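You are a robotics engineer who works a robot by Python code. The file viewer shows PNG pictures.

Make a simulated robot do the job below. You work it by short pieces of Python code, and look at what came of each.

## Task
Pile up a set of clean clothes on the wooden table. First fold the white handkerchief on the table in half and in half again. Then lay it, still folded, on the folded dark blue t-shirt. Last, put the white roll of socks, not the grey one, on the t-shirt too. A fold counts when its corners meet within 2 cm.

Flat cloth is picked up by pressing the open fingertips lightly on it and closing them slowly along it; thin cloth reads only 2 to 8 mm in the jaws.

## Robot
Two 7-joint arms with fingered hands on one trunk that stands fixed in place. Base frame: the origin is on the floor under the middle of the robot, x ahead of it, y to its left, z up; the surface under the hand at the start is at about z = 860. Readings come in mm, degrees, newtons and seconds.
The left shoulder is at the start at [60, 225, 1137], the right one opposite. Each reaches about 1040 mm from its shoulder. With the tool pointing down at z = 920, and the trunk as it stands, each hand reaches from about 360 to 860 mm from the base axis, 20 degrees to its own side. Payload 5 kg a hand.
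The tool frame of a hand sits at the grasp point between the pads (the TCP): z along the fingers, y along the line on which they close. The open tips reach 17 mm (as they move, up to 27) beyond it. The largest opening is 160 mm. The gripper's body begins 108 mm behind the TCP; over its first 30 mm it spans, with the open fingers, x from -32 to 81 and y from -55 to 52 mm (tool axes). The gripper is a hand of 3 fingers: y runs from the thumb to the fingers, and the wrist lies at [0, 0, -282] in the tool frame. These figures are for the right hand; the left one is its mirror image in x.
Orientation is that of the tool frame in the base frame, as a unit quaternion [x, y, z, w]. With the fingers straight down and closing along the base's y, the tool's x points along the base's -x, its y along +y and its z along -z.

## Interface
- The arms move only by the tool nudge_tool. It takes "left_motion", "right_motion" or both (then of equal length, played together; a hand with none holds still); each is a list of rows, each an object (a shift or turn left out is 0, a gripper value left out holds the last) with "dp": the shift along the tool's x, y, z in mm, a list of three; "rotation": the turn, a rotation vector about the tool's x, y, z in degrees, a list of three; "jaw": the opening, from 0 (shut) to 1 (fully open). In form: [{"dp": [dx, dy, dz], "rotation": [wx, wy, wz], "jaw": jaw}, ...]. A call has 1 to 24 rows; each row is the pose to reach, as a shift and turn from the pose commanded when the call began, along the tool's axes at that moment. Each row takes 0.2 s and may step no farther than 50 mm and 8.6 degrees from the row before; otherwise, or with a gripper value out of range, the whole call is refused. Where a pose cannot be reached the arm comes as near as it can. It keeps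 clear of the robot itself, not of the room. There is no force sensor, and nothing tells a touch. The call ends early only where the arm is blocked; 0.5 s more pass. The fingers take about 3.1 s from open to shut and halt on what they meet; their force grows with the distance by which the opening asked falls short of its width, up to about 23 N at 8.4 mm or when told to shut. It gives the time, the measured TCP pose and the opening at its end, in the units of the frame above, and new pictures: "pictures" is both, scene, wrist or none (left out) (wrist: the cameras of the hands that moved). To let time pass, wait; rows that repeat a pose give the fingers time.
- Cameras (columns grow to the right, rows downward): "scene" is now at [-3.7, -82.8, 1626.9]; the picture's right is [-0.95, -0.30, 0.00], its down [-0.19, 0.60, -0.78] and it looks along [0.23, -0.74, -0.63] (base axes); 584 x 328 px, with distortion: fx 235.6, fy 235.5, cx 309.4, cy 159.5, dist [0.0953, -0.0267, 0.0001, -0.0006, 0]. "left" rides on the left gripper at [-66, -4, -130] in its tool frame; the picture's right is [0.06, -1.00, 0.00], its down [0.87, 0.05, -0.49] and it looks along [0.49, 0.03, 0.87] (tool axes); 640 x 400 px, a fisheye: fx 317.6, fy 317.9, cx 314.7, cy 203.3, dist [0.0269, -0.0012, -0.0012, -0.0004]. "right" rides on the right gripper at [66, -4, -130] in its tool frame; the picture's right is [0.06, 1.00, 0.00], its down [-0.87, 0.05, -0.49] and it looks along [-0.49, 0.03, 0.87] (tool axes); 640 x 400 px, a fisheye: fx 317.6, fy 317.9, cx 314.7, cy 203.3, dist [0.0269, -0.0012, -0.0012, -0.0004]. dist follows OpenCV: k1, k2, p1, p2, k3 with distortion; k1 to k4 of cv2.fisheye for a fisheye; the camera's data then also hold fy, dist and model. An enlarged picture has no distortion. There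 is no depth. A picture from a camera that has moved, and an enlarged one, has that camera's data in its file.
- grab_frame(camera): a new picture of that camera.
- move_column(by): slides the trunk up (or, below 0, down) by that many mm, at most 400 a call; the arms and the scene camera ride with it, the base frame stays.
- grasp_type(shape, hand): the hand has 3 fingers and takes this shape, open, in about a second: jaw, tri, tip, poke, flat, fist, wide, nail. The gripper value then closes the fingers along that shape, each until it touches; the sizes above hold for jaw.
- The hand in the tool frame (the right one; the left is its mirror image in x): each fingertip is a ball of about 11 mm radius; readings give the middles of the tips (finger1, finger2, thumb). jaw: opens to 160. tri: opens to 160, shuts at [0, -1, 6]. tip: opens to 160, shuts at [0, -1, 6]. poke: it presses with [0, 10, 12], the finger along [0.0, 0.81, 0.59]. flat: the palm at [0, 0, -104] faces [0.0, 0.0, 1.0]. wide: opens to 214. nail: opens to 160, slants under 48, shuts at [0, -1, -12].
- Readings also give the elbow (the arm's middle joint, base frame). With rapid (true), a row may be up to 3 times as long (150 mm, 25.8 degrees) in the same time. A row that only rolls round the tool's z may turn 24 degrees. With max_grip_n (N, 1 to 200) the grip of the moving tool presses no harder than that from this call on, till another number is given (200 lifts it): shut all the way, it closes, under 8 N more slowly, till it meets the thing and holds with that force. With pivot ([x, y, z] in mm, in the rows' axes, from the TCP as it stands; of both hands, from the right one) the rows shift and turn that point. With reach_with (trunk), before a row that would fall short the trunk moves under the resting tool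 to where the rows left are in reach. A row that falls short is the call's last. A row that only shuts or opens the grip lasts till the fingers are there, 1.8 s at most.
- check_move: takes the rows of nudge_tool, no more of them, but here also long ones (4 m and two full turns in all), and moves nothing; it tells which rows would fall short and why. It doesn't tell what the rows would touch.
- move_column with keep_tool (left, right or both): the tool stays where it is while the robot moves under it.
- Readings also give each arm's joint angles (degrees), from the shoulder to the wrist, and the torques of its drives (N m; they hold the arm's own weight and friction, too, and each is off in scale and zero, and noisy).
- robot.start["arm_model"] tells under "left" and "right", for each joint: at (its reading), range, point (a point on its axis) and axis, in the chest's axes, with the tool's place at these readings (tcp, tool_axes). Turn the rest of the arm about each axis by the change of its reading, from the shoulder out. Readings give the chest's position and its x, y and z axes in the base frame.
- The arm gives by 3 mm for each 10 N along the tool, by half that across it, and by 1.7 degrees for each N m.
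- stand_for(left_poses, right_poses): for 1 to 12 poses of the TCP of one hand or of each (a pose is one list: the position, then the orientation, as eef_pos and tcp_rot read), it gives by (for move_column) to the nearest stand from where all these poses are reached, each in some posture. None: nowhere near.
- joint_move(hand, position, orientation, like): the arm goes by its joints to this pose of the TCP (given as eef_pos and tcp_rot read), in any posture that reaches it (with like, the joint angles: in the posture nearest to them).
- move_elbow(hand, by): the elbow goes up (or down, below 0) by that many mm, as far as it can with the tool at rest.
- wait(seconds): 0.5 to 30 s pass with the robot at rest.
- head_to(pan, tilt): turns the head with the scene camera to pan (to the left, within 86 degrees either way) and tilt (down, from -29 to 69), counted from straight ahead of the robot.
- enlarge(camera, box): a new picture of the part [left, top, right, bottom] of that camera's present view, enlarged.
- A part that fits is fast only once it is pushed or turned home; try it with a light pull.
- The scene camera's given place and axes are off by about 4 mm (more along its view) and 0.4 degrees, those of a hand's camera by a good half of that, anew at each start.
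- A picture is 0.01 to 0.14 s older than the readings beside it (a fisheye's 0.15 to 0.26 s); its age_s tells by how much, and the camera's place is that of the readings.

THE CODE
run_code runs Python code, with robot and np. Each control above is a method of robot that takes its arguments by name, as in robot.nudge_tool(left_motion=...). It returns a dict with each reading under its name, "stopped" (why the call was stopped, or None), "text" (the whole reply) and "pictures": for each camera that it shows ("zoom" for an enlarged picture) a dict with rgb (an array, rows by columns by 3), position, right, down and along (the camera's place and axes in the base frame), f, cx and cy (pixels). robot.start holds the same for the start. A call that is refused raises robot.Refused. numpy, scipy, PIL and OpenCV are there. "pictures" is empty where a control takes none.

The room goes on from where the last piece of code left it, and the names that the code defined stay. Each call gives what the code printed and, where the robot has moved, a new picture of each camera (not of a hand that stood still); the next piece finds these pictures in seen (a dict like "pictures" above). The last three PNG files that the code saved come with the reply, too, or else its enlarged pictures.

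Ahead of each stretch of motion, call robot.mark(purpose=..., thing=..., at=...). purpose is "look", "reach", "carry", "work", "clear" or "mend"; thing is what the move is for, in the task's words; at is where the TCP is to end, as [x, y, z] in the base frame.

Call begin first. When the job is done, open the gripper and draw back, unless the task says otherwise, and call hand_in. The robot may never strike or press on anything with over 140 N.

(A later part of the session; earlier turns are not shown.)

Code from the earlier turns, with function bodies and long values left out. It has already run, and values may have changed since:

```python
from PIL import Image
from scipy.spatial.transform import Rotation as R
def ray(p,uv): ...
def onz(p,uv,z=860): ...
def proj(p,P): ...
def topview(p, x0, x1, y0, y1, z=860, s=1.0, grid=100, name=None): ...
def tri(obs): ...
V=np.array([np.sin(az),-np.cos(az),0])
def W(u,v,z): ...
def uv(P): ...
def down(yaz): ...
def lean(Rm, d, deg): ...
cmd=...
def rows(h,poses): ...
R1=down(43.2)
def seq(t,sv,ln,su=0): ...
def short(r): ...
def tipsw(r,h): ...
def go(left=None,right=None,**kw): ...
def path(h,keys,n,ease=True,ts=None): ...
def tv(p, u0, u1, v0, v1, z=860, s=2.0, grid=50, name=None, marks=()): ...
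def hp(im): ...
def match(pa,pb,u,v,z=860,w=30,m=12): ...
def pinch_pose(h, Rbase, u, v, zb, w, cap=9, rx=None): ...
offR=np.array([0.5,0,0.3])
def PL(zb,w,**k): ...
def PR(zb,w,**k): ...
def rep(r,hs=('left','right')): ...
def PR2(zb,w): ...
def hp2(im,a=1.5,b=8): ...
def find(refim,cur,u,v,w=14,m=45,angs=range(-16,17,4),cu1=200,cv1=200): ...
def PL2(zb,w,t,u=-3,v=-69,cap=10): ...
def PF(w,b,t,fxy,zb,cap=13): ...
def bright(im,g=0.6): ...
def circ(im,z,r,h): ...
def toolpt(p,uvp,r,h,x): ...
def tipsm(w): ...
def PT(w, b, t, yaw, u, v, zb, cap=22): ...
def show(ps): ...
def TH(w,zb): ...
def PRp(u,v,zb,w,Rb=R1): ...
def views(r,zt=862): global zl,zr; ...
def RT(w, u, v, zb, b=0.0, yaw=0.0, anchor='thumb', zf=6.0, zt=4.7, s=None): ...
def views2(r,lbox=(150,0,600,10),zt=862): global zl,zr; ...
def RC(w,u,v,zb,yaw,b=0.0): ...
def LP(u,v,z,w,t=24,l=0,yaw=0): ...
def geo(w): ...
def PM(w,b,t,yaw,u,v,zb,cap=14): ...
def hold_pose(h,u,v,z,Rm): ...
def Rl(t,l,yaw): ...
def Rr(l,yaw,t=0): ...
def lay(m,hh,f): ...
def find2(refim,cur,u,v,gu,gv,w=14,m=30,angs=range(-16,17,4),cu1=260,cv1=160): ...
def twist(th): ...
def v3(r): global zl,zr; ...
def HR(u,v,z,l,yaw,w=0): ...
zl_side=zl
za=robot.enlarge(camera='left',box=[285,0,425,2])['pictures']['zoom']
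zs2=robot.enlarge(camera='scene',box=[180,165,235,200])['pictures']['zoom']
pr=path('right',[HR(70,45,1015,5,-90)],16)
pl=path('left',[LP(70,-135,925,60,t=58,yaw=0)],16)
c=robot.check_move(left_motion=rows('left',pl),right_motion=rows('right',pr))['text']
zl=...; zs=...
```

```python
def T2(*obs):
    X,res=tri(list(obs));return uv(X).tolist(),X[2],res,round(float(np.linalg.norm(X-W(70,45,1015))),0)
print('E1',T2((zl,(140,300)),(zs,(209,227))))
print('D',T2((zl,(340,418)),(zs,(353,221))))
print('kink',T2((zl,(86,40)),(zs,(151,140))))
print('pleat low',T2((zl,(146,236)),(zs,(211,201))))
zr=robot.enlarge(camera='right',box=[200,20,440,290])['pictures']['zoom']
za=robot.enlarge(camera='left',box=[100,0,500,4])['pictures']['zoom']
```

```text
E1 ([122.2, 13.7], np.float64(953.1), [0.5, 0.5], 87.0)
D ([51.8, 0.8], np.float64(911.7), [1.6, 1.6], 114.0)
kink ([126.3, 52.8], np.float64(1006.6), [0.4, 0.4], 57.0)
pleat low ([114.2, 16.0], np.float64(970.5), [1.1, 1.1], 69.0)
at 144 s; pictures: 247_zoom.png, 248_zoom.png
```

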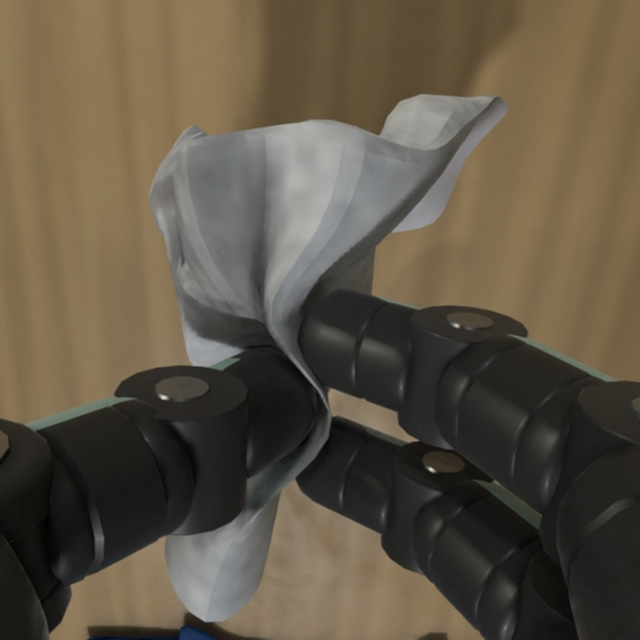

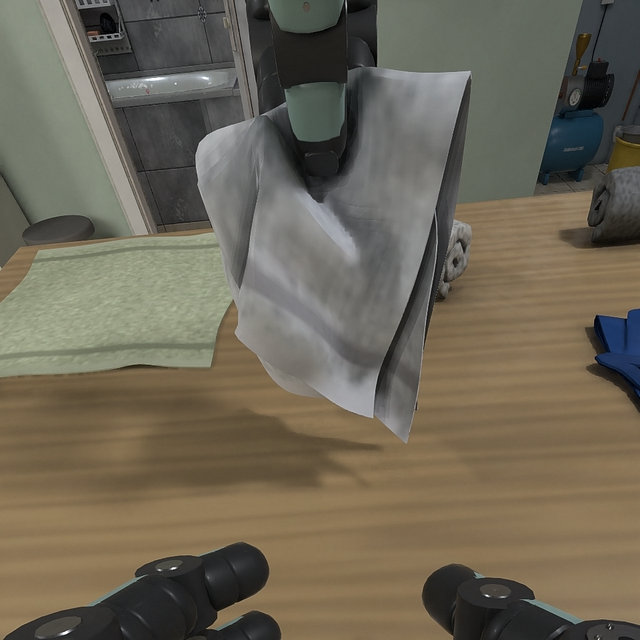

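```python
S=np.array([150,-35.]);dirv=np.array([-0.94,0.342])
p1=path('right',[HR(S[0],S[1],1003,42,-180)],17)
l1=path('left',[LP(110,-215,945,60,t=50,yaw=-10)],17)
save=list(cmd['right']);cmd['right']=list(p1[-1])
LAY3=[(30,123,42),(65,108,41),(105,92,38),(145,70,35),(180,45,30),(203,29,26),(213,25,25)]
p2=path('right',[HR(*(S+dirv*m),860+hh,l,-180) for m,hh,l in LAY3],17)
cmd['right']=save
c=robot.check_move(right_motion=rows('right',p1[1::2]+p2[::2]),left_motion=rows('left',l1[1::2]+[l1[-1]]*9))['text'];print(c)
if c.startswith('every'):
    robot.mark(purpose='mend',thing='white handkerchief: lay the second fold again',at=[float(x) for x in p2[-1][0]])
    r=go(l1,p1);rep(r,['right']);print(r['right_joint angles'])
    zl=robot.enlarge(camera='left',box=[100,0,500,4])['pictures']['zoom']
```

```text
right max step 8.8 7.5
left max step 7.1 1.0
right max step 18.9 2.0
every row is in reach
left fingertips at the last pose, as now bent (base frame): [[471.0, -352.0, 955.0], [460.0, -336.0, 932.0], [396.0, -388.0, 944.0]]
right fingertips at the last pose, as now bent (base frame): [[493.0, -675.0, 880.0], [472.0, -653.0, 880.0], [493.0, -654.0, 889.0]]
left err [-0.4 -0.1 -0.6] [-0. -0.  0.] width 59.2
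right err [ 0.1 -1.2  1.2] [ 0.3 -0.  -0.2] width 3.4
right tipbottom [986.3 985.8 999.3] uv [[142.9, -19.6], [142.7, -48.6], [155.1, -34.3]] tool [[14.8, 8.8, 4.3], [-14.2, 9.4, 4.6], [0.0, -8.9, 3.0]] tq [-6.81, -14.41, 4.39, -7.88, 0.79, 1.27, 0.08]
[26.5, 22.5, -17.8, 100.8, 29.8, 60.1, 45.5]
at 149 s; pictures: scene, right, left, 251_zoom.png
```

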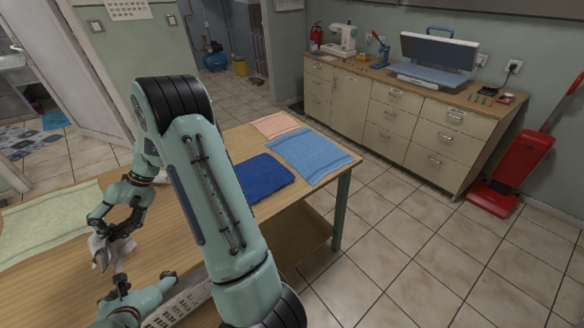

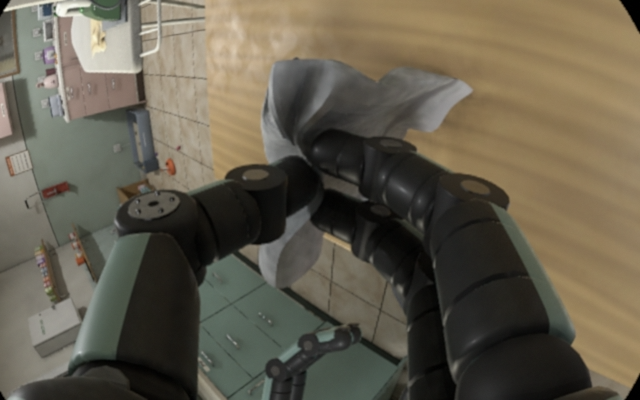

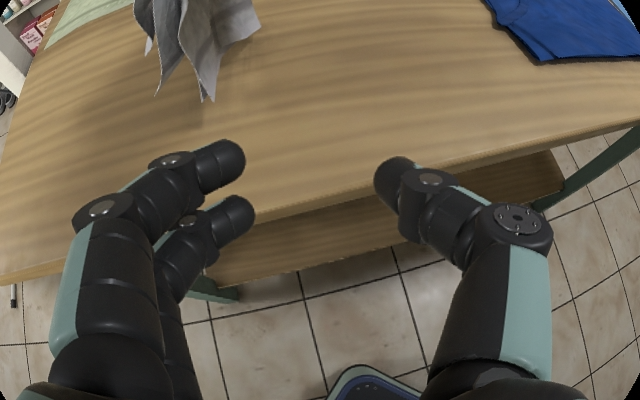

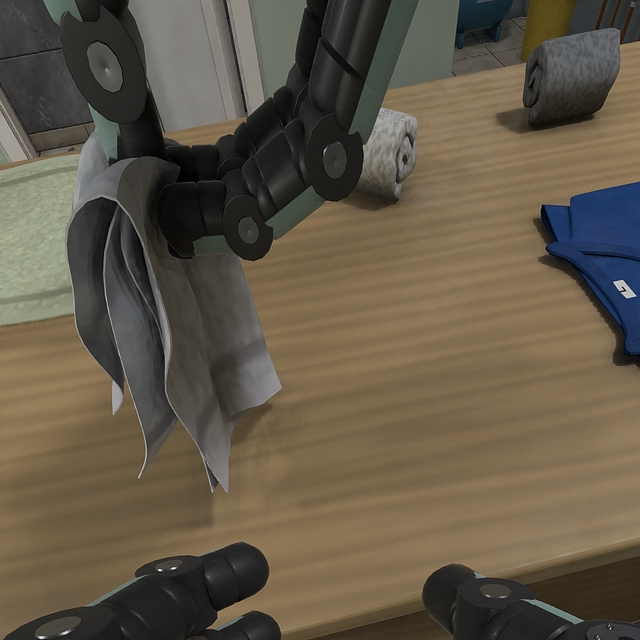

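```python
r=go(right=p2);rep(r,['right'])
def v4(r,lbox=(200,0,640,10),reg=(-120,160,-100,160)):
    global zl,zr
    zl=robot.enlarge(camera='left',box=list(lbox))['pictures']['zoom']
    zr=robot.enlarge(camera='right',box=[0,0,640,400])['pictures']['zoom']
    tv(zl,*reg,z=866,s=2.6,name='a.png');tv(zr,*reg,z=866,s=2.6,name='b.png',marks=uv(tipsw(r,'right')))
v4(r,lbox=(200,0,520,4))
Image.fromarray(zl['rgb']).save('c.png')
```

```text
right err [ 1.6 -0.2  0.5] [ 0.1  0.1 -0. ] width 3.4
right tipbottom [869.8 869.3 878.5] uv [[-57.2, 53.5], [-57.6, 24.5], [-42.6, 39.0]] tool [[14.8, 8.8, 4.3], [-14.2, 9.4, 4.6], [0.3, -8.1, 2.6]] tq [-7.31, -18.03, 1.71, -6.83, 0.48, 0.85, 0.04]
at 153 s; pictures: scene, right, a.png, b.png, c.png
```

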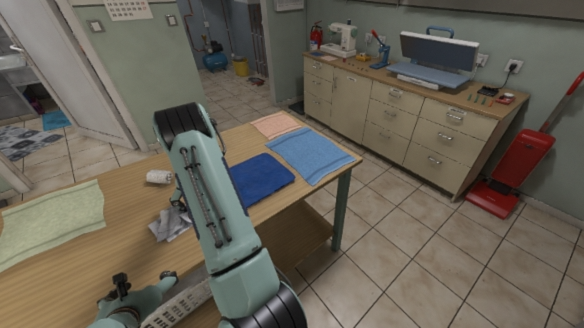

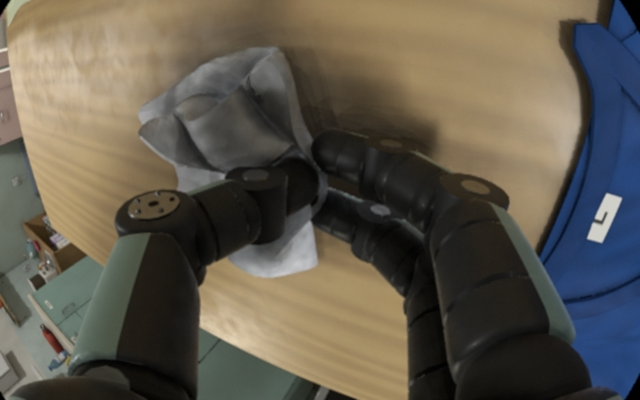

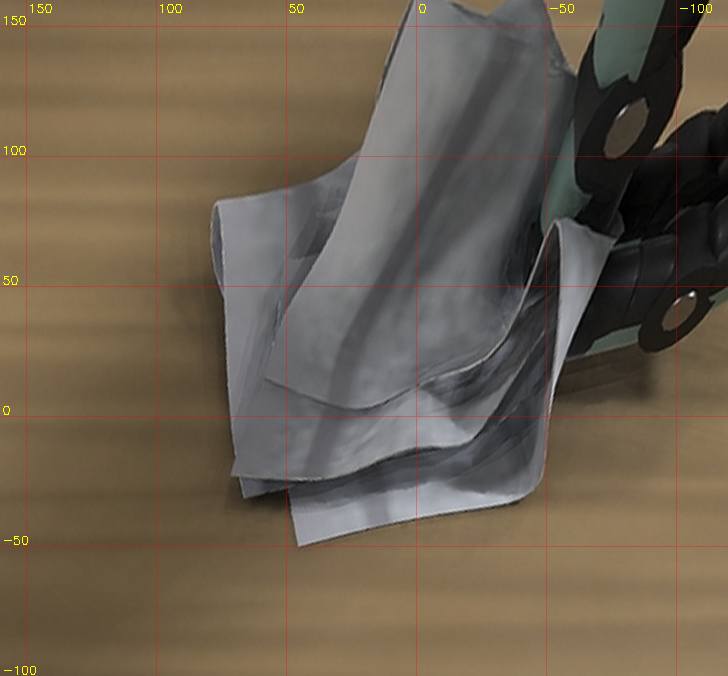

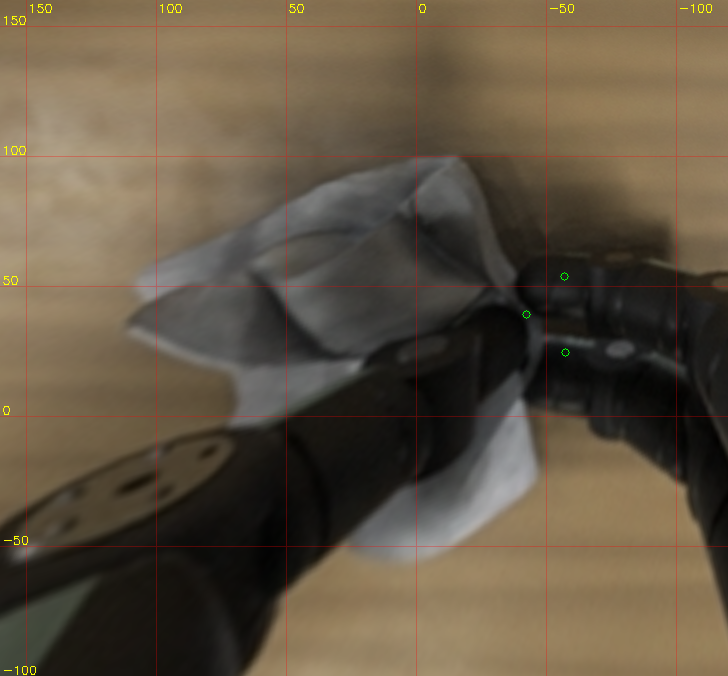

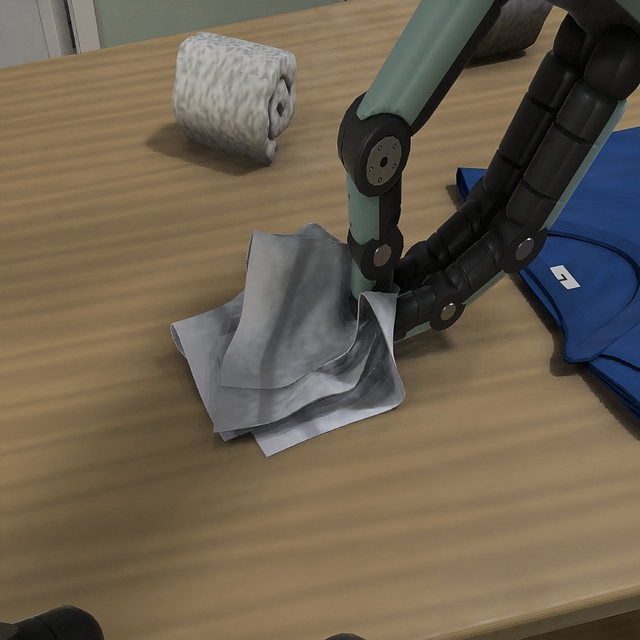

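```python
e=S+dirv*213
st=[(2,25,25,8),(5,27,24,17),(8,30,22,26),(11,35,20,35),(13,44,17,44),(13,58,13,50),(10,75,9,55),(4,90,5,58),(-4,100,2,58),(-10,105,0,58)]
ps=[HR(e[0]-a,e[1],860+hh,l,-180,w) for a,hh,l,w in st]
robot.mark(purpose='clear',thing='white handkerchief',at=[float(x) for x in ps[-1][0]])
r=go(right=ps);rep(r,['right']);v4(r,lbox=(200,0,520,4));Image.fromarray(zl['rgb']).save('c.png')
```

```text
right err [ 1.   0.2 -0.4] [-0.1 -0.3 -0.5] width 57.1
right tipbottom [951.1 950.7 951.4] uv [[-78.6, 52.6], [-78.9, 23.0], [0.8, 38.3]] tool [[14.8, 38.8, 5.7], [-14.8, 39.3, 5.9], [-0.1, -40.5, 5.5]] tq [-8.34, -14.33, -0.55, -8.29, -0.37, 0.17, 0.15]
at 155 s; pictures: scene, right, a.png, b.png, c.png
```

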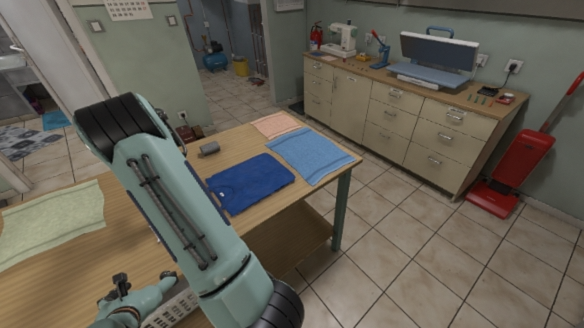

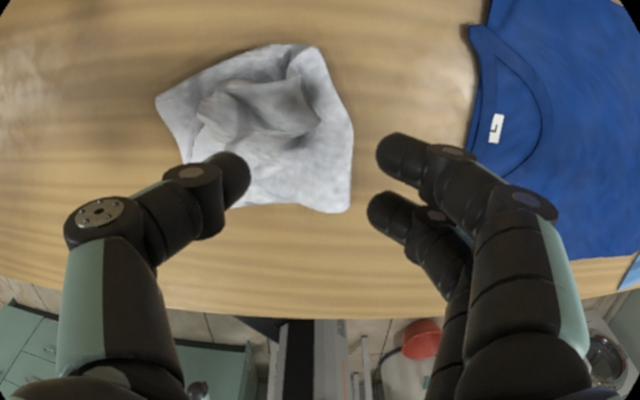

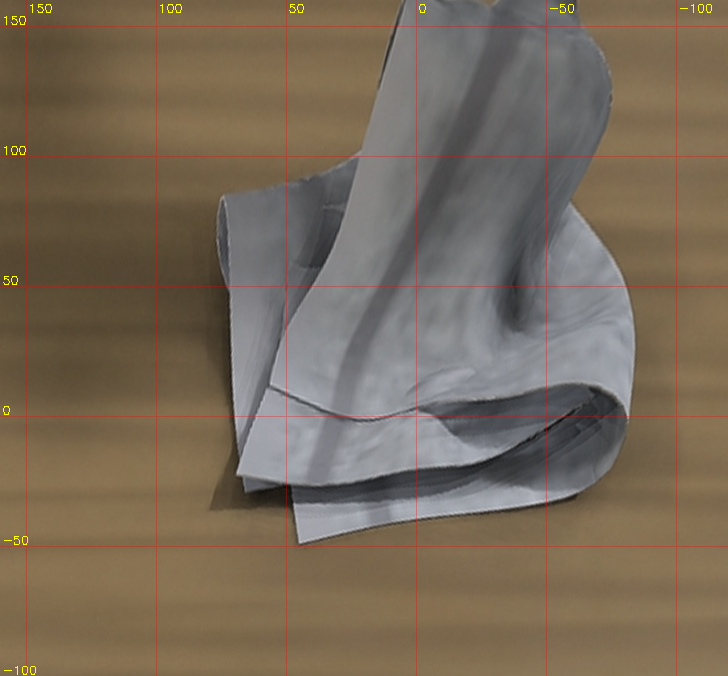

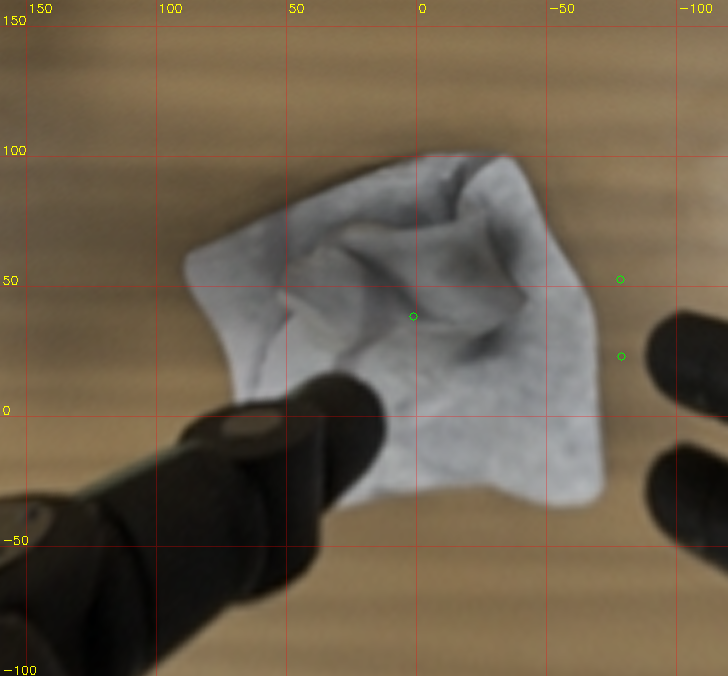

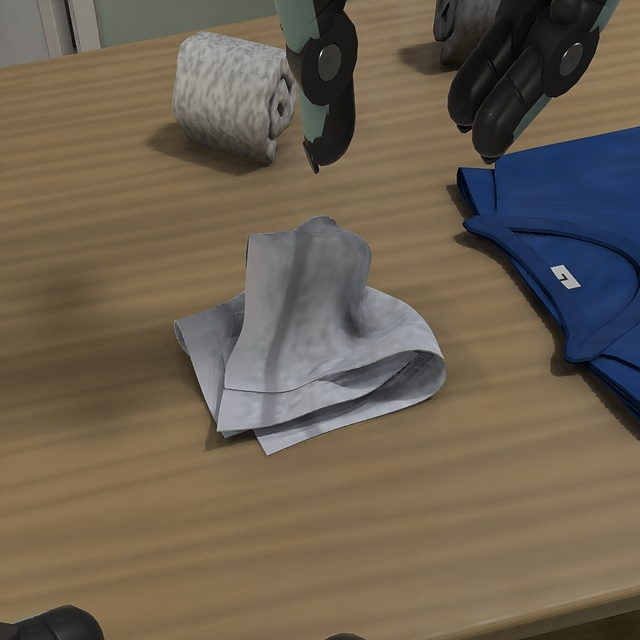

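```python
zr1=robot.enlarge(camera='right',box=[145,25,365,225])['pictures']['zoom']
Image.fromarray(np.clip((zr1['rgb'].astype(float)-50)*1.6,0,255).astype(np.uint8)).save('a.png')
g=robot.grab_frame(camera='left')['pictures']['left'];print(proj(g,[W(80,-50,860),W(-80,100,920),W(-80,-40,860),W(80,70,880)]))
zl1=robot.enlarge(camera='left',box=[265,0,445,4])['pictures']['zoom']
Image.fromarray(np.clip((zl1['rgb'].astype(float)-40)*1.6,0,255).astype(np.uint8)).save('b.png')
print(uv(zr1['position']),zr1['position'][2],uv(zl1['position']),zl1['position'][2])
```

```text
[[313.45641459  61.94736037]
 [411.97990931 -64.3901149 ]
 [454.23655879  38.10330834]
 [290.53805622 -15.53095326]]
[-35.8 104.4] 1099.9 [ 117.6 -276.3] 1082.0
at 155 s; pictures: a.png, b.png
```

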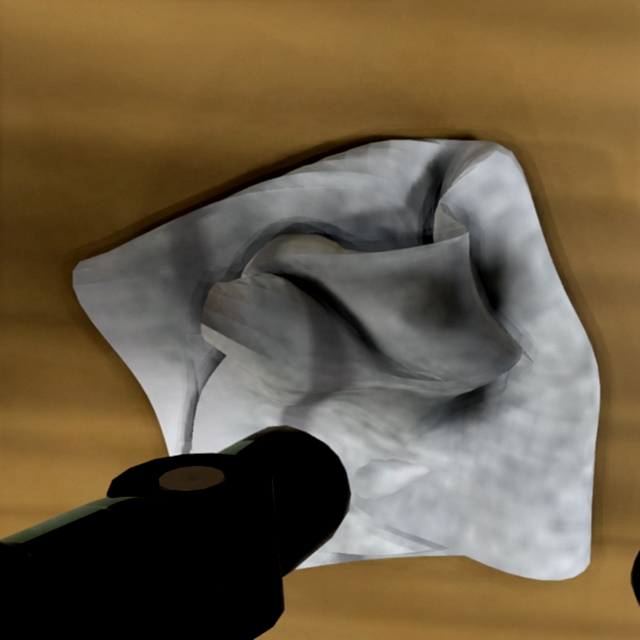

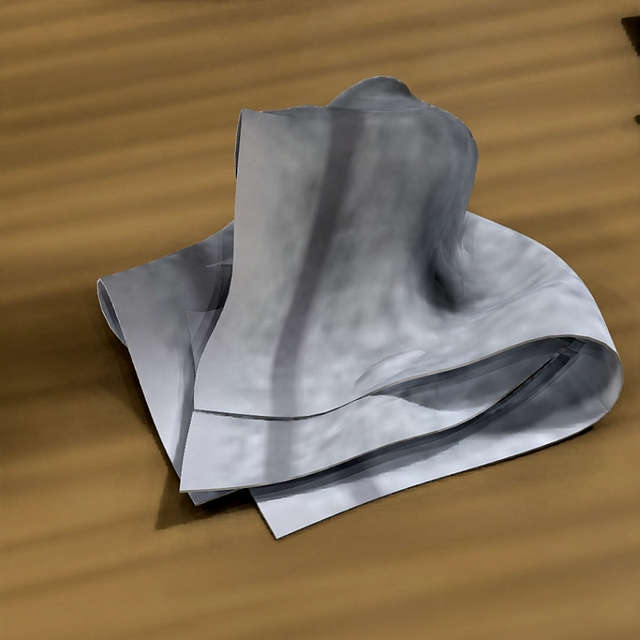

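```python
def epi(pa,pxa,pb,zs=(865,880,895,910,925,940)):
    out=[]
    for z in zs:
        X=onz(pa,pxa,z)[0];out.append((z,uv(X).round(0).tolist(),proj(pb,X)[0].round(0).tolist()))
    return out
for nm,px in [('hemtop',(243,108)),('bump',(380,75)),('shoulder',(474,140)),('D',(195,410)),('A',(181,490)),('tube end',(100,280)),('Ftop',(580,338))]:
    print(nm,epi(zl1,px,zr1))
for nm,px in [('r1',(203,325)),('r2',(215,288)),('r3',(248,270)),('r4',(468,238)),('r5',(522,355)),('K',(495,145)),('k2',(438,205)),('btip',(75,275))]:
    print(nm,epi(zr1,px,zl1))
```

```text
hemtop [(865, [1.0, 168.0], [361.0, -206.0]), (880, [9.0, 138.0], [319.0, -51.0]), (895, [17.0, 107.0], [278.0, 101.0]), (910, [25.0, 76.0], [238.0, 250.0]), (925, [33.0, 46.0], [198.0, 396.0]), (940, [41.0, 15.0], [159.0, 540.0])]
bump [(865, [-55.0, 173.0], [610.0, -211.0]), (880, [-43.0, 142.0], [548.0, -56.0]), (895, [-31.0, 111.0], [488.0, 97.0]), (910, [-19.0, 80.0], [429.0, 247.0]), (925, [-7.0, 49.0], [371.0, 394.0]), (940, [5.0, 18.0], [314.0, 538.0])]
shoulder [(865, [-76.0, 122.0], [665.0, 61.0]), (880, [-62.0, 95.0], [607.0, 180.0]), (895, [-49.0, 67.0], [549.0, 298.0]), (910, [-36.0, 40.0], [491.0, 417.0]), (925, [-22.0, 12.0], [433.0, 535.0]), (940, [-9.0, -16.0], [375.0, 654.0])]
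D [(865, [56.0, 13.0], [206.0, 435.0]), (880, [60.0, -7.0], [185.0, 510.0]), (895, [65.0, -27.0], [163.0, 587.0]), (910, [69.0, -47.0], [140.0, 667.0]), (925, [73.0, -67.0], [117.0, 749.0]), (940, [77.0, -87.0], [93.0, 833.0])]
A [(865, [68.0, -21.0], [183.0, 525.0]), (880, [72.0, -38.0], [164.0, 591.0]), (895, [75.0, -56.0], [145.0, 659.0]), (910, [79.0, -74.0], [125.0, 730.0]), (925, [82.0, -91.0], [104.0, 804.0]), (940, [85.0, -109.0], [82.0, 880.0])]
tube end [(865, [74.0, 85.0], [107.0, 182.0]), (880, [77.0, 60.0], [89.0, 285.0]), (895, [80.0, 35.0], [70.0, 389.0]), (910, [83.0, 10.0], [52.0, 495.0]), (925, [86.0, -15.0], [33.0, 601.0]), (940, [89.0, -40.0], [14.0, 709.0])]
Ftop [(865, [-74.0, 10.0], [605.0, 465.0]), (880, [-60.0, -10.0], [562.0, 537.0]), (895, [-47.0, -30.0], [518.0, 611.0]), (910, [-34.0, -50.0], [472.0, 688.0]), (925, [-21.0, -69.0], [425.0, 767.0]), (940, [-8.0, -89.0], [377.0, 849.0])]
r1 [(865, [53.0, 48.0], [182.0, 338.0]), (880, [47.0, 51.0], [195.0, 280.0]), (895, [41.0, 55.0], [209.0, 217.0]), (910, [36.0, 59.0], [224.0, 148.0]), (925, [30.0, 62.0], [240.0, 73.0]), (940, [24.0, 66.0], [258.0, -10.0])]
r2 [(865, [48.0, 59.0], [189.0, 314.0]), (880, [42.0, 62.0], [202.0, 257.0]), (895, [37.0, 65.0], [215.0, 196.0]), (910, [32.0, 68.0], [230.0, 128.0]), (925, [26.0, 70.0], [246.0, 55.0]), (940, [21.0, 73.0], [264.0, -26.0])]
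r3 [(865, [37.0, 64.0], [214.0, 298.0]), (880, [33.0, 67.0], [226.0, 242.0]), (895, [28.0, 70.0], [239.0, 181.0]), (910, [23.0, 72.0], [253.0, 115.0]), (925, [19.0, 75.0], [268.0, 42.0]), (940, [14.0, 77.0], [285.0, -38.0])]
r4 [(865, [-26.0, 77.0], [381.0, 241.0]), (880, [-27.0, 78.0], [389.0, 187.0]), (895, [-28.0, 80.0], [397.0, 129.0]), (910, [-28.0, 82.0], [406.0, 65.0]), (925, [-29.0, 84.0], [415.0, -4.0]), (940, [-29.0, 86.0], [426.0, -81.0])]
r5 [(865, [-44.0, 44.0], [459.0, 289.0]), (880, [-43.0, 48.0], [465.0, 233.0]), (895, [-43.0, 52.0], [471.0, 171.0]), (910, [-42.0, 56.0], [478.0, 104.0]), (925, [-42.0, 60.0], [485.0, 31.0]), (940, [-41.0, 64.0], [493.0, -49.0])]
K [(865, [-33.0, 101.0], [379.0, 197.0]), (880, [-33.0, 101.0], [387.0, 146.0]), (895, [-33.0, 101.0], [395.0, 90.0]), (910, [-33.0, 101.0], [403.0, 29.0]), (925, [-34.0, 102.0], [413.0, -38.0]), (940, [-34.0, 102.0], [423.0, -112.0])]
k2 [(865, [-18.0, 85.0], [351.0, 231.0]), (880, [-19.0, 86.0], [359.0, 178.0]), (895, [-20.0, 87.0], [368.0, 121.0]), (910, [-21.0, 89.0], [378.0, 58.0]), (925, [-22.0, 90.0], [388.0, -11.0]), (940, [-23.0, 91.0], [400.0, -87.0])]
btip [(865, [88.0, 60.0], [74.0, 335.0]), (880, [80.0, 63.0], [89.0, 277.0]), (895, [72.0, 66.0], [106.0, 215.0]), (910, [64.0, 68.0], [124.0, 147.0]), (925, [56.0, 71.0], [144.0, 72.0]), (940, [48.0, 74.0], [166.0, -9.0])]
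at 155 s; pictures: none, as the robot has not moved
```

```python
def RK(w,tu,tv_,zf_,zt_,yaw):
    # thumb tip over (tu,tv_); undersides of fingers and thumb at zf_, zt_
    s,zf,zt=geo(w)
    f=np.array([0,s/2,zf]);th=np.array([0,-s/2,zt])
    a=-np.clip(np.arctan2(zf-zt+(zf_-zt_),s),-np.radians(7),np.radians(7))
    Rm=R.from_rotvec([0,0,np.radians(yaw)])*R1*R.from_rotvec([a,0,0])
    p=W(tu,tv_,0)-Rm.apply(th);p[2]=zf_+11-Rm.apply(f)[2]
    return (p-offR,Rm,w/160)
ku,kv,ky=-17,76,-126
ps=path('right',[RK(44,ku,kv,922,926,ky)],10)+[RK(42,ku,kv,z,z+4,ky) for z in (908,894,881,871,865,863)]
c=robot.check_move(right_motion=rows('right',ps))['text'];print(c)
if c.startswith('every'):
    robot.mark(purpose='mend',thing='white handkerchief: closed corner, to hang it straight',at=[float(x) for x in ps[-1][0]])
    r=go(right=ps);rep(r,['right'])
    zr1=robot.enlarge(camera='right',box=[100,40,460,330])['pictures']['zoom']
    zl1=robot.enlarge(camera='left',box=[250,0,470,4])['pictures']['zoom']
```

```text
right max step 9.3 7.1
every row is in reach
right fingertips at the last pose, as now bent (base frame): [[562.0, -732.0, 873.0], [532.0, -736.0, 873.0], [537.0, -655.0, 878.0]]
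right err [-0.1  0.1 -1.7] [-0.1 -0.1 -0.1] width 40.8
right tipbottom [859.7 859.7 864.5] uv [[-42.8, 135.5], [-67.3, 118.4], [-16.5, 74.7]] tool [[14.7, 32.0, 7.3], [-15.1, 32.6, 7.2], [0.2, -32.7, 5.2]] tq [-9.74, -19.1, 0.43, -7.82, -0.15, 0.28, 0.07]
at 159 s; pictures: scene, right, 266_zoom.png, 267_zoom.png
```

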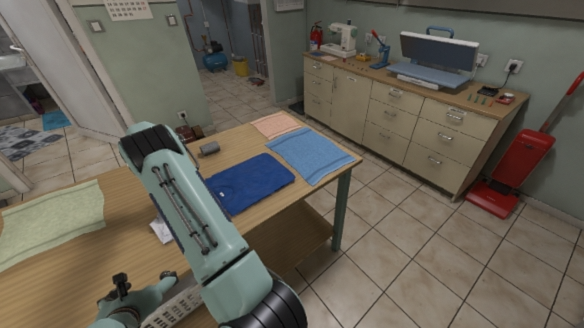

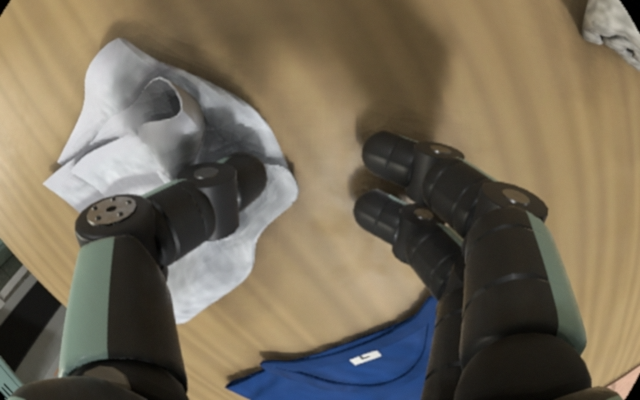

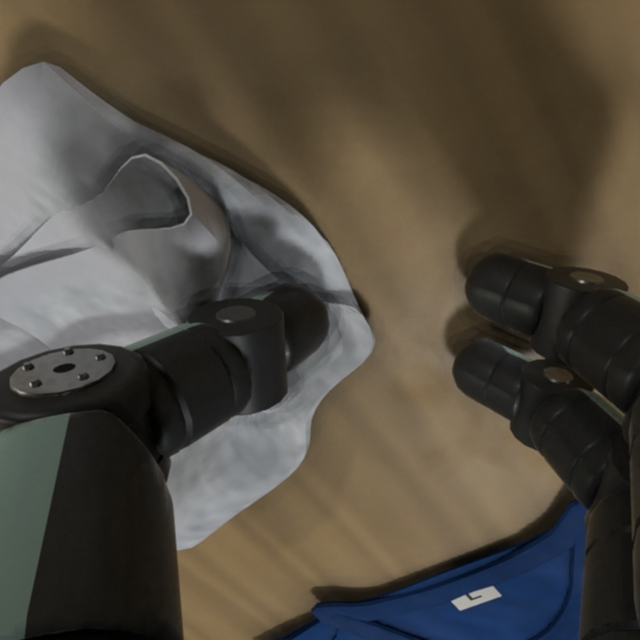

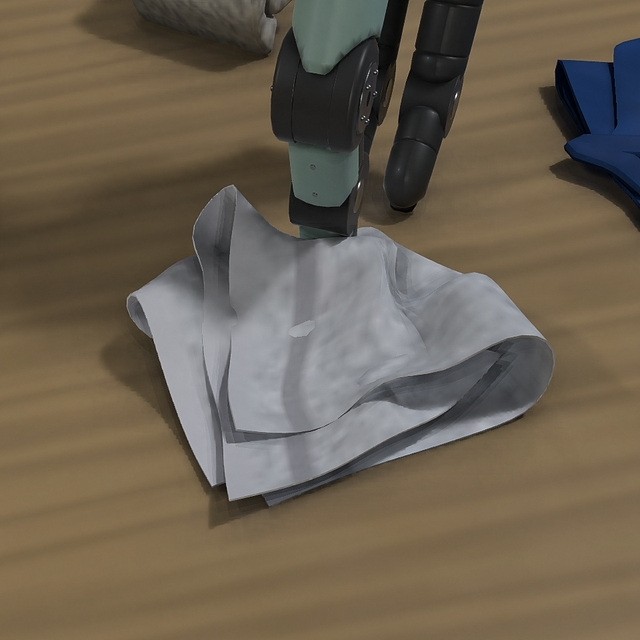

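```python
print(cmd)
pl=robot.grab_frame(camera='left')['pictures']['left']
pr=robot.grab_frame(camera='right')['pictures']['right']
from PIL import Image
Image.fromarray(pl['rgb']).save('a.png');Image.fromarray(pr['rgb']).save('b.png')
```

```text
{'left': [array([ 430.41163242, -361.51657019,  947.21393805]), Rotation.from_matrix(array([[-3.51966856e-01,  8.36764313e-01,  4.19457765e-01],
                            [ 5.37861733e-01,  5.47563223e-01, -6.40998653e-01],
                            [-7.66044443e-01, -5.55111512e-17, -6.42787610e-01]])), 0.375], 'right': [array([ 541.61116098, -695.27840564,  880.99282923]), Rotation.from_matrix(array([[ 9.92114701e-01,  1.25210119e-01, -5.55387459e-03],
                            [ 1.25333234e-01, -9.91140150e-01,  4.39634443e-02],
                            [-4.33680869e-19, -4.43128644e-02, -9.99017703e-01]])), 0.2625]}
at 159 s; pictures: a.png, b.png
```

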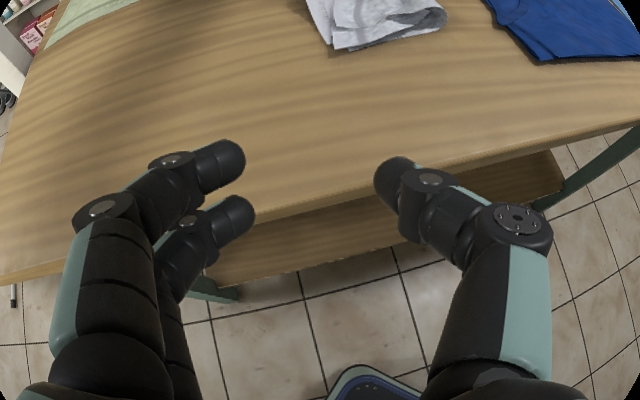

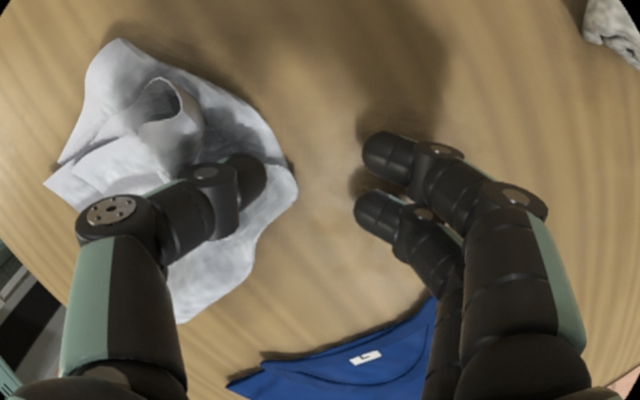

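```python
zl=robot.enlarge(camera='left',box=[250,0,470,4])['pictures']['zoom']
zr=robot.enlarge(camera='right',box=[20,20,440,340])['pictures']['zoom']
print(zl['rgb'].shape)
Image.fromarray(zl['rgb']).save('a.png');Image.fromarray(zr['rgb']).save('b.png')
```

```text
(640, 640, 3)
at 159 s; pictures: a.png, b.png
```

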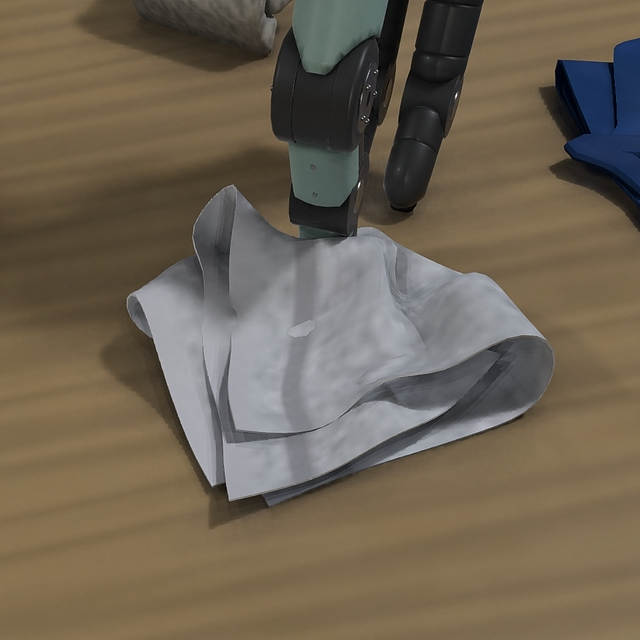

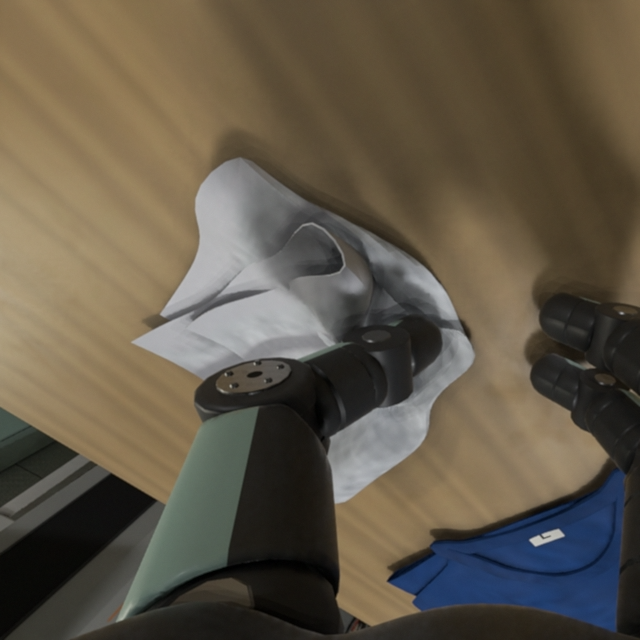

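```python
robot.mark(purpose='reach',thing='closed corner of the folded white handkerchief',at=list(map(float,RK(0,ku,kv,862,866,ky)[0])))
ws=[38,34,30,26,22,18,14,10,6,2,0,0,0]
ps=[RK(w,ku,kv,np.interp(w,[0,42],[862,862.5]),np.interp(w,[0,42],[865,867]),ky) for w in ws]
r=go(right=ps,max_grip_n=12)
rep(r,['right'])
zl=robot.enlarge(camera='left',box=[250,0,470,4])['pictures']['zoom']
zr=robot.enlarge(camera='right',box=[20,20,440,340])['pictures']['zoom']
Image.fromarray(zl['rgb']).save('a.png');Image.fromarray(zr['rgb']).save('b.png')
```

```text
right err [1.3 1.8 3. ] [ 0.3 -0.3  0. ] width 0.0
right tipbottom [864.9 861.9 865. ] uv [[-9.3, 91.7], [-36.6, 79.9], [-14.3, 73.6]] tool [[14.4, 0.9, 4.2], [-14.6, 7.5, 6.8], [-0.3, -10.8, 4.3]] tq [-7.48, -16.91, 0.18, -6.77, -0.53, -0.13, 0.07]
at 162 s; pictures: scene, right, a.png, b.png
```

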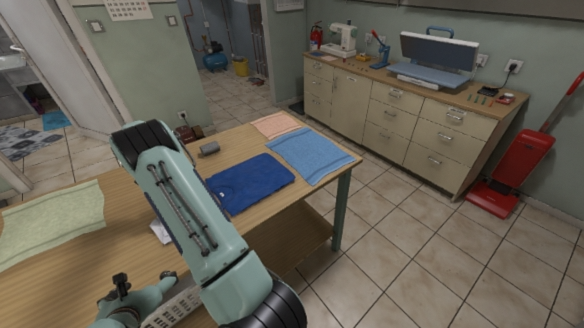

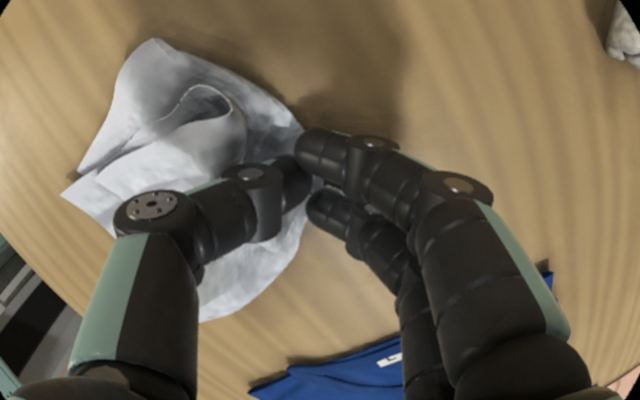

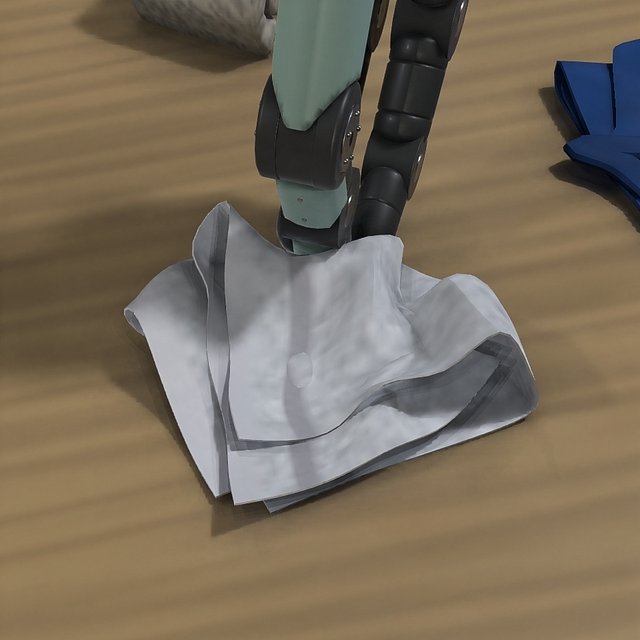

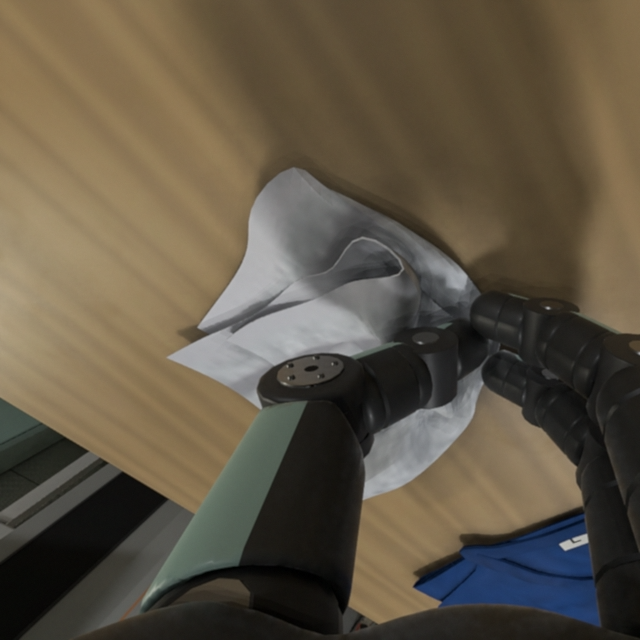

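```python
robot.mark(purpose='work',thing='fold the white handkerchief (even out its corners)',at=list(map(float,HR(-10,66,905,0,ky)[0])))
r=go(right=path('right',[HR(-14,72,900,0,ky)],5))
rep(r,['right'])
zl=robot.enlarge(camera='left',box=[250,0,470,4])['pictures']['zoom']
zr=robot.enlarge(camera='right',box=[20,20,440,340])['pictures']['zoom']
Image.fromarray(zl['rgb']).save('a.png');Image.fromarray(zr['rgb']).save('b.png')
```

```text
right max step 7.8 0.4
right err [ 0.8 -0.7 -0.8] [0.1 0.  0.1] width 0.0
right tipbottom [887.9 885.6 888.1] uv [[-4.0, 83.1], [-30.1, 68.2], [-8.6, 64.8]] tool [[14.4, 2.4, 3.5], [-15.5, 5.7, 5.8], [-0.1, -9.7, 3.3]] tq [-9.92, -18.86, 0.81, -8.95, -0.41, 0.4, 0.09]
at 164 s; pictures: scene, right, a.png, b.png
```

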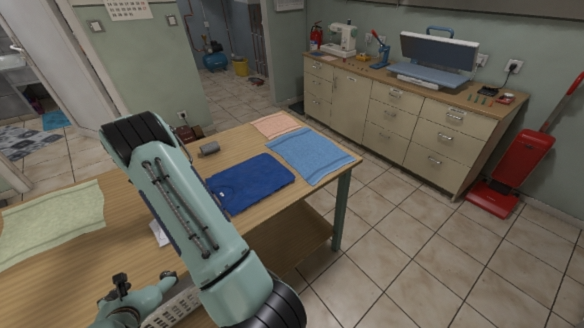

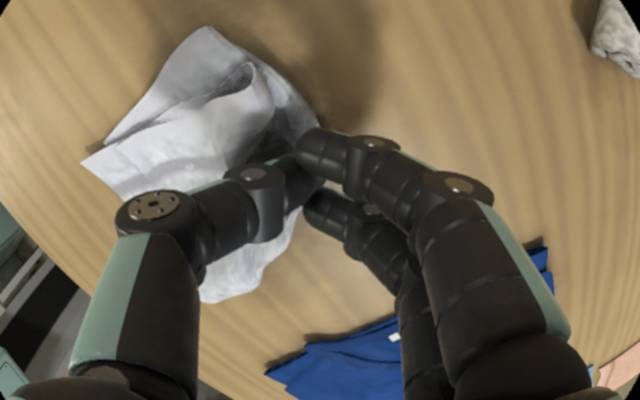

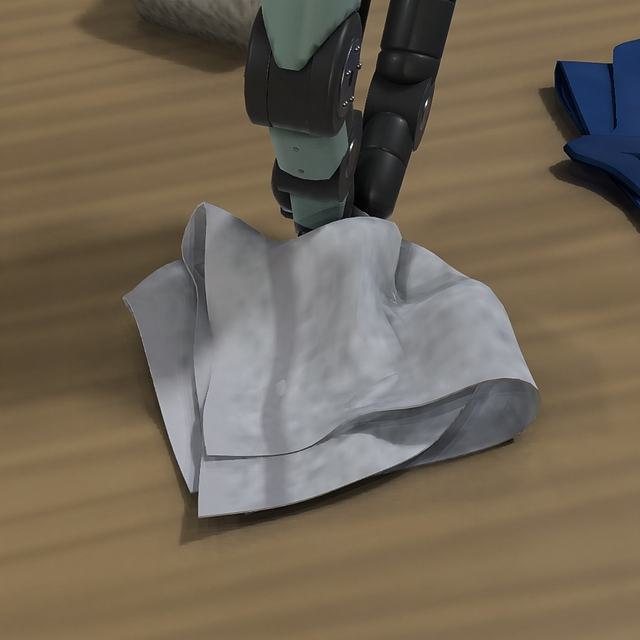

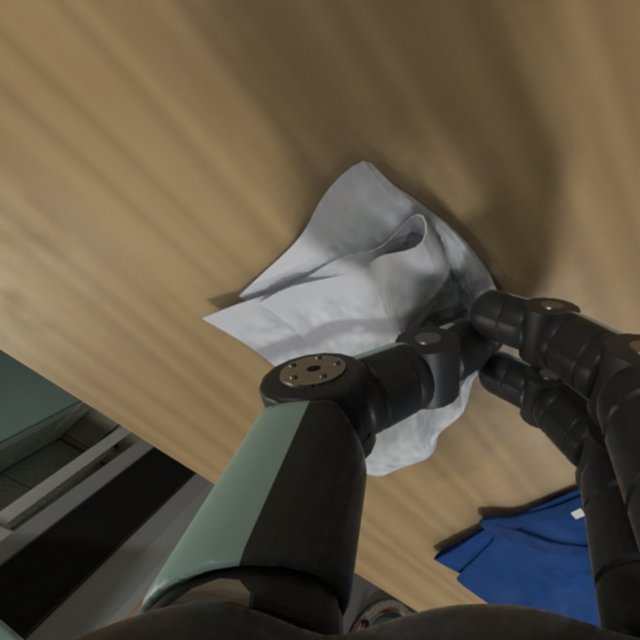

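```python
robot.mark(purpose='work',thing='fold the white handkerchief (even out its corners)',at=list(map(float,HR(40,20,1000,0,-145)[0])))
ps=path('right',[HR(5,52,945,0,-133),HR(40,20,1000,0,-145)],10)
print(robot.check_move(right_motion=rows('right',ps))['text'][:300])
r=go(right=ps)
rep(r,['right'])
zl=robot.enlarge(camera='left',box=[200,0,480,4])['pictures']['zoom']
zr=robot.enlarge(camera='right',box=[20,20,440,340])['pictures']['zoom']
Image.fromarray(zl['rgb']).save('a.png');Image.fromarray(zr['rgb']).save('b.png')
```

```text
right max step 16.4 2.7
every row is in reach
right fingertips at the last pose, as now bent (base frame): [[556.0, -589.0, 1000.0], [525.0, -587.0, 998.0], [543.0, -574.0, 1000.0]]
right err [0.9 0.1 0.5] [ 0.   0.3 -0. ] width 0.0
right tipbottom [989.1 987.  989.4] uv [[46.6, 33.3], [26.8, 10.7], [48.2, 14.5]] tool [[14.4, 2.4, 3.5], [-15.5, 5.7, 5.8], [-0.1, -9.7, 3.3]] tq [-8.55, -14.12, 1.64, -8.85, -0.33, 0.29, 0.06]
at 167 s; pictures: scene, right, a.png, b.png
```

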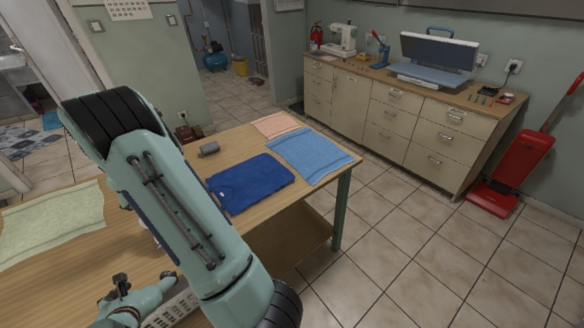

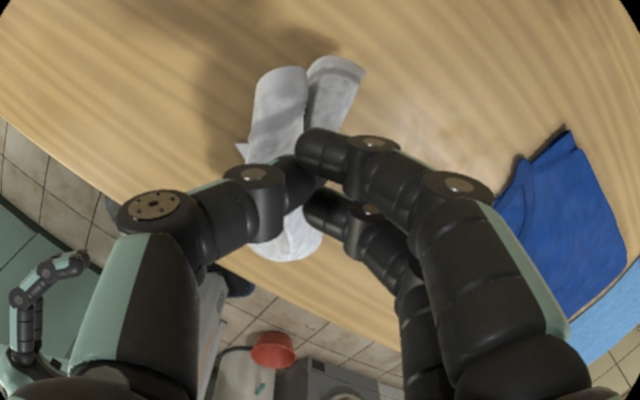

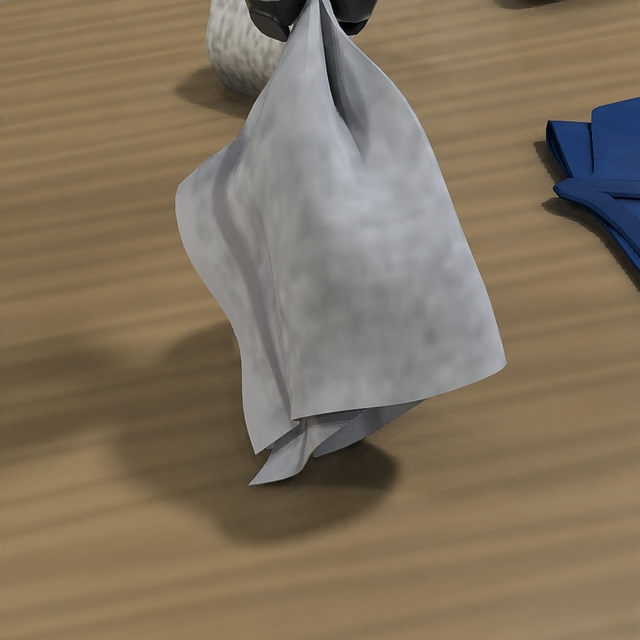

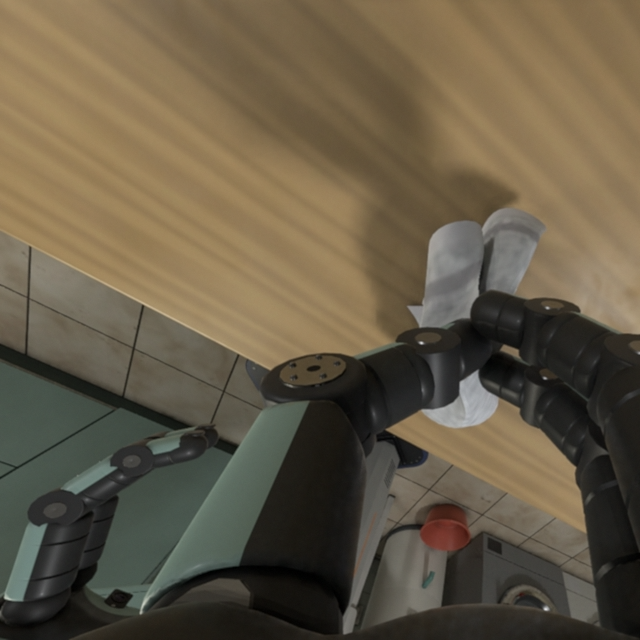

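```python
robot.mark(purpose='work',thing='fold the white handkerchief (even out its corners)',at=list(map(float,HR(85,10,1055,0,-170)[0])))
ps=path('right',[HR(85,10,1055,0,-170)],8)
print(robot.check_move(right_motion=rows('right',ps))['text'][:300])
r=go(right=ps)
rep(r,['right'])
zl=robot.enlarge(camera='left',box=[150,0,480,4])['pictures']['zoom']
zr=robot.enlarge(camera='right',box=[180,60,440,320])['pictures']['zoom']
Image.fromarray(zl['rgb']).save('a.png');Image.fromarray(zr['rgb']).save('b.png')
```

```text
right max step 11.7 4.1
every row is in reach
right fingertips at the last pose, as now bent (base frame): [[578.0, -557.0, 1055.0], [552.0, -542.0, 1053.0], [573.0, -538.0, 1055.0]]
right err [-0.  -0.1  1.2] [-0.  -0.1  0.1] width 0.0
right tipbottom [1044.9 1042.6 1045.1] uv [[84.7, 24.4], [76.2, -4.5], [94.1, 8.0]] tool [[14.4, 2.4, 3.5], [-15.5, 5.7, 5.8], [-0.1, -9.7, 3.3]] tq [-8.92, -14.17, 0.54, -9.42, -0.36, 0.17, 0.09]
at 170 s; pictures: scene, right, a.png, b.png
```

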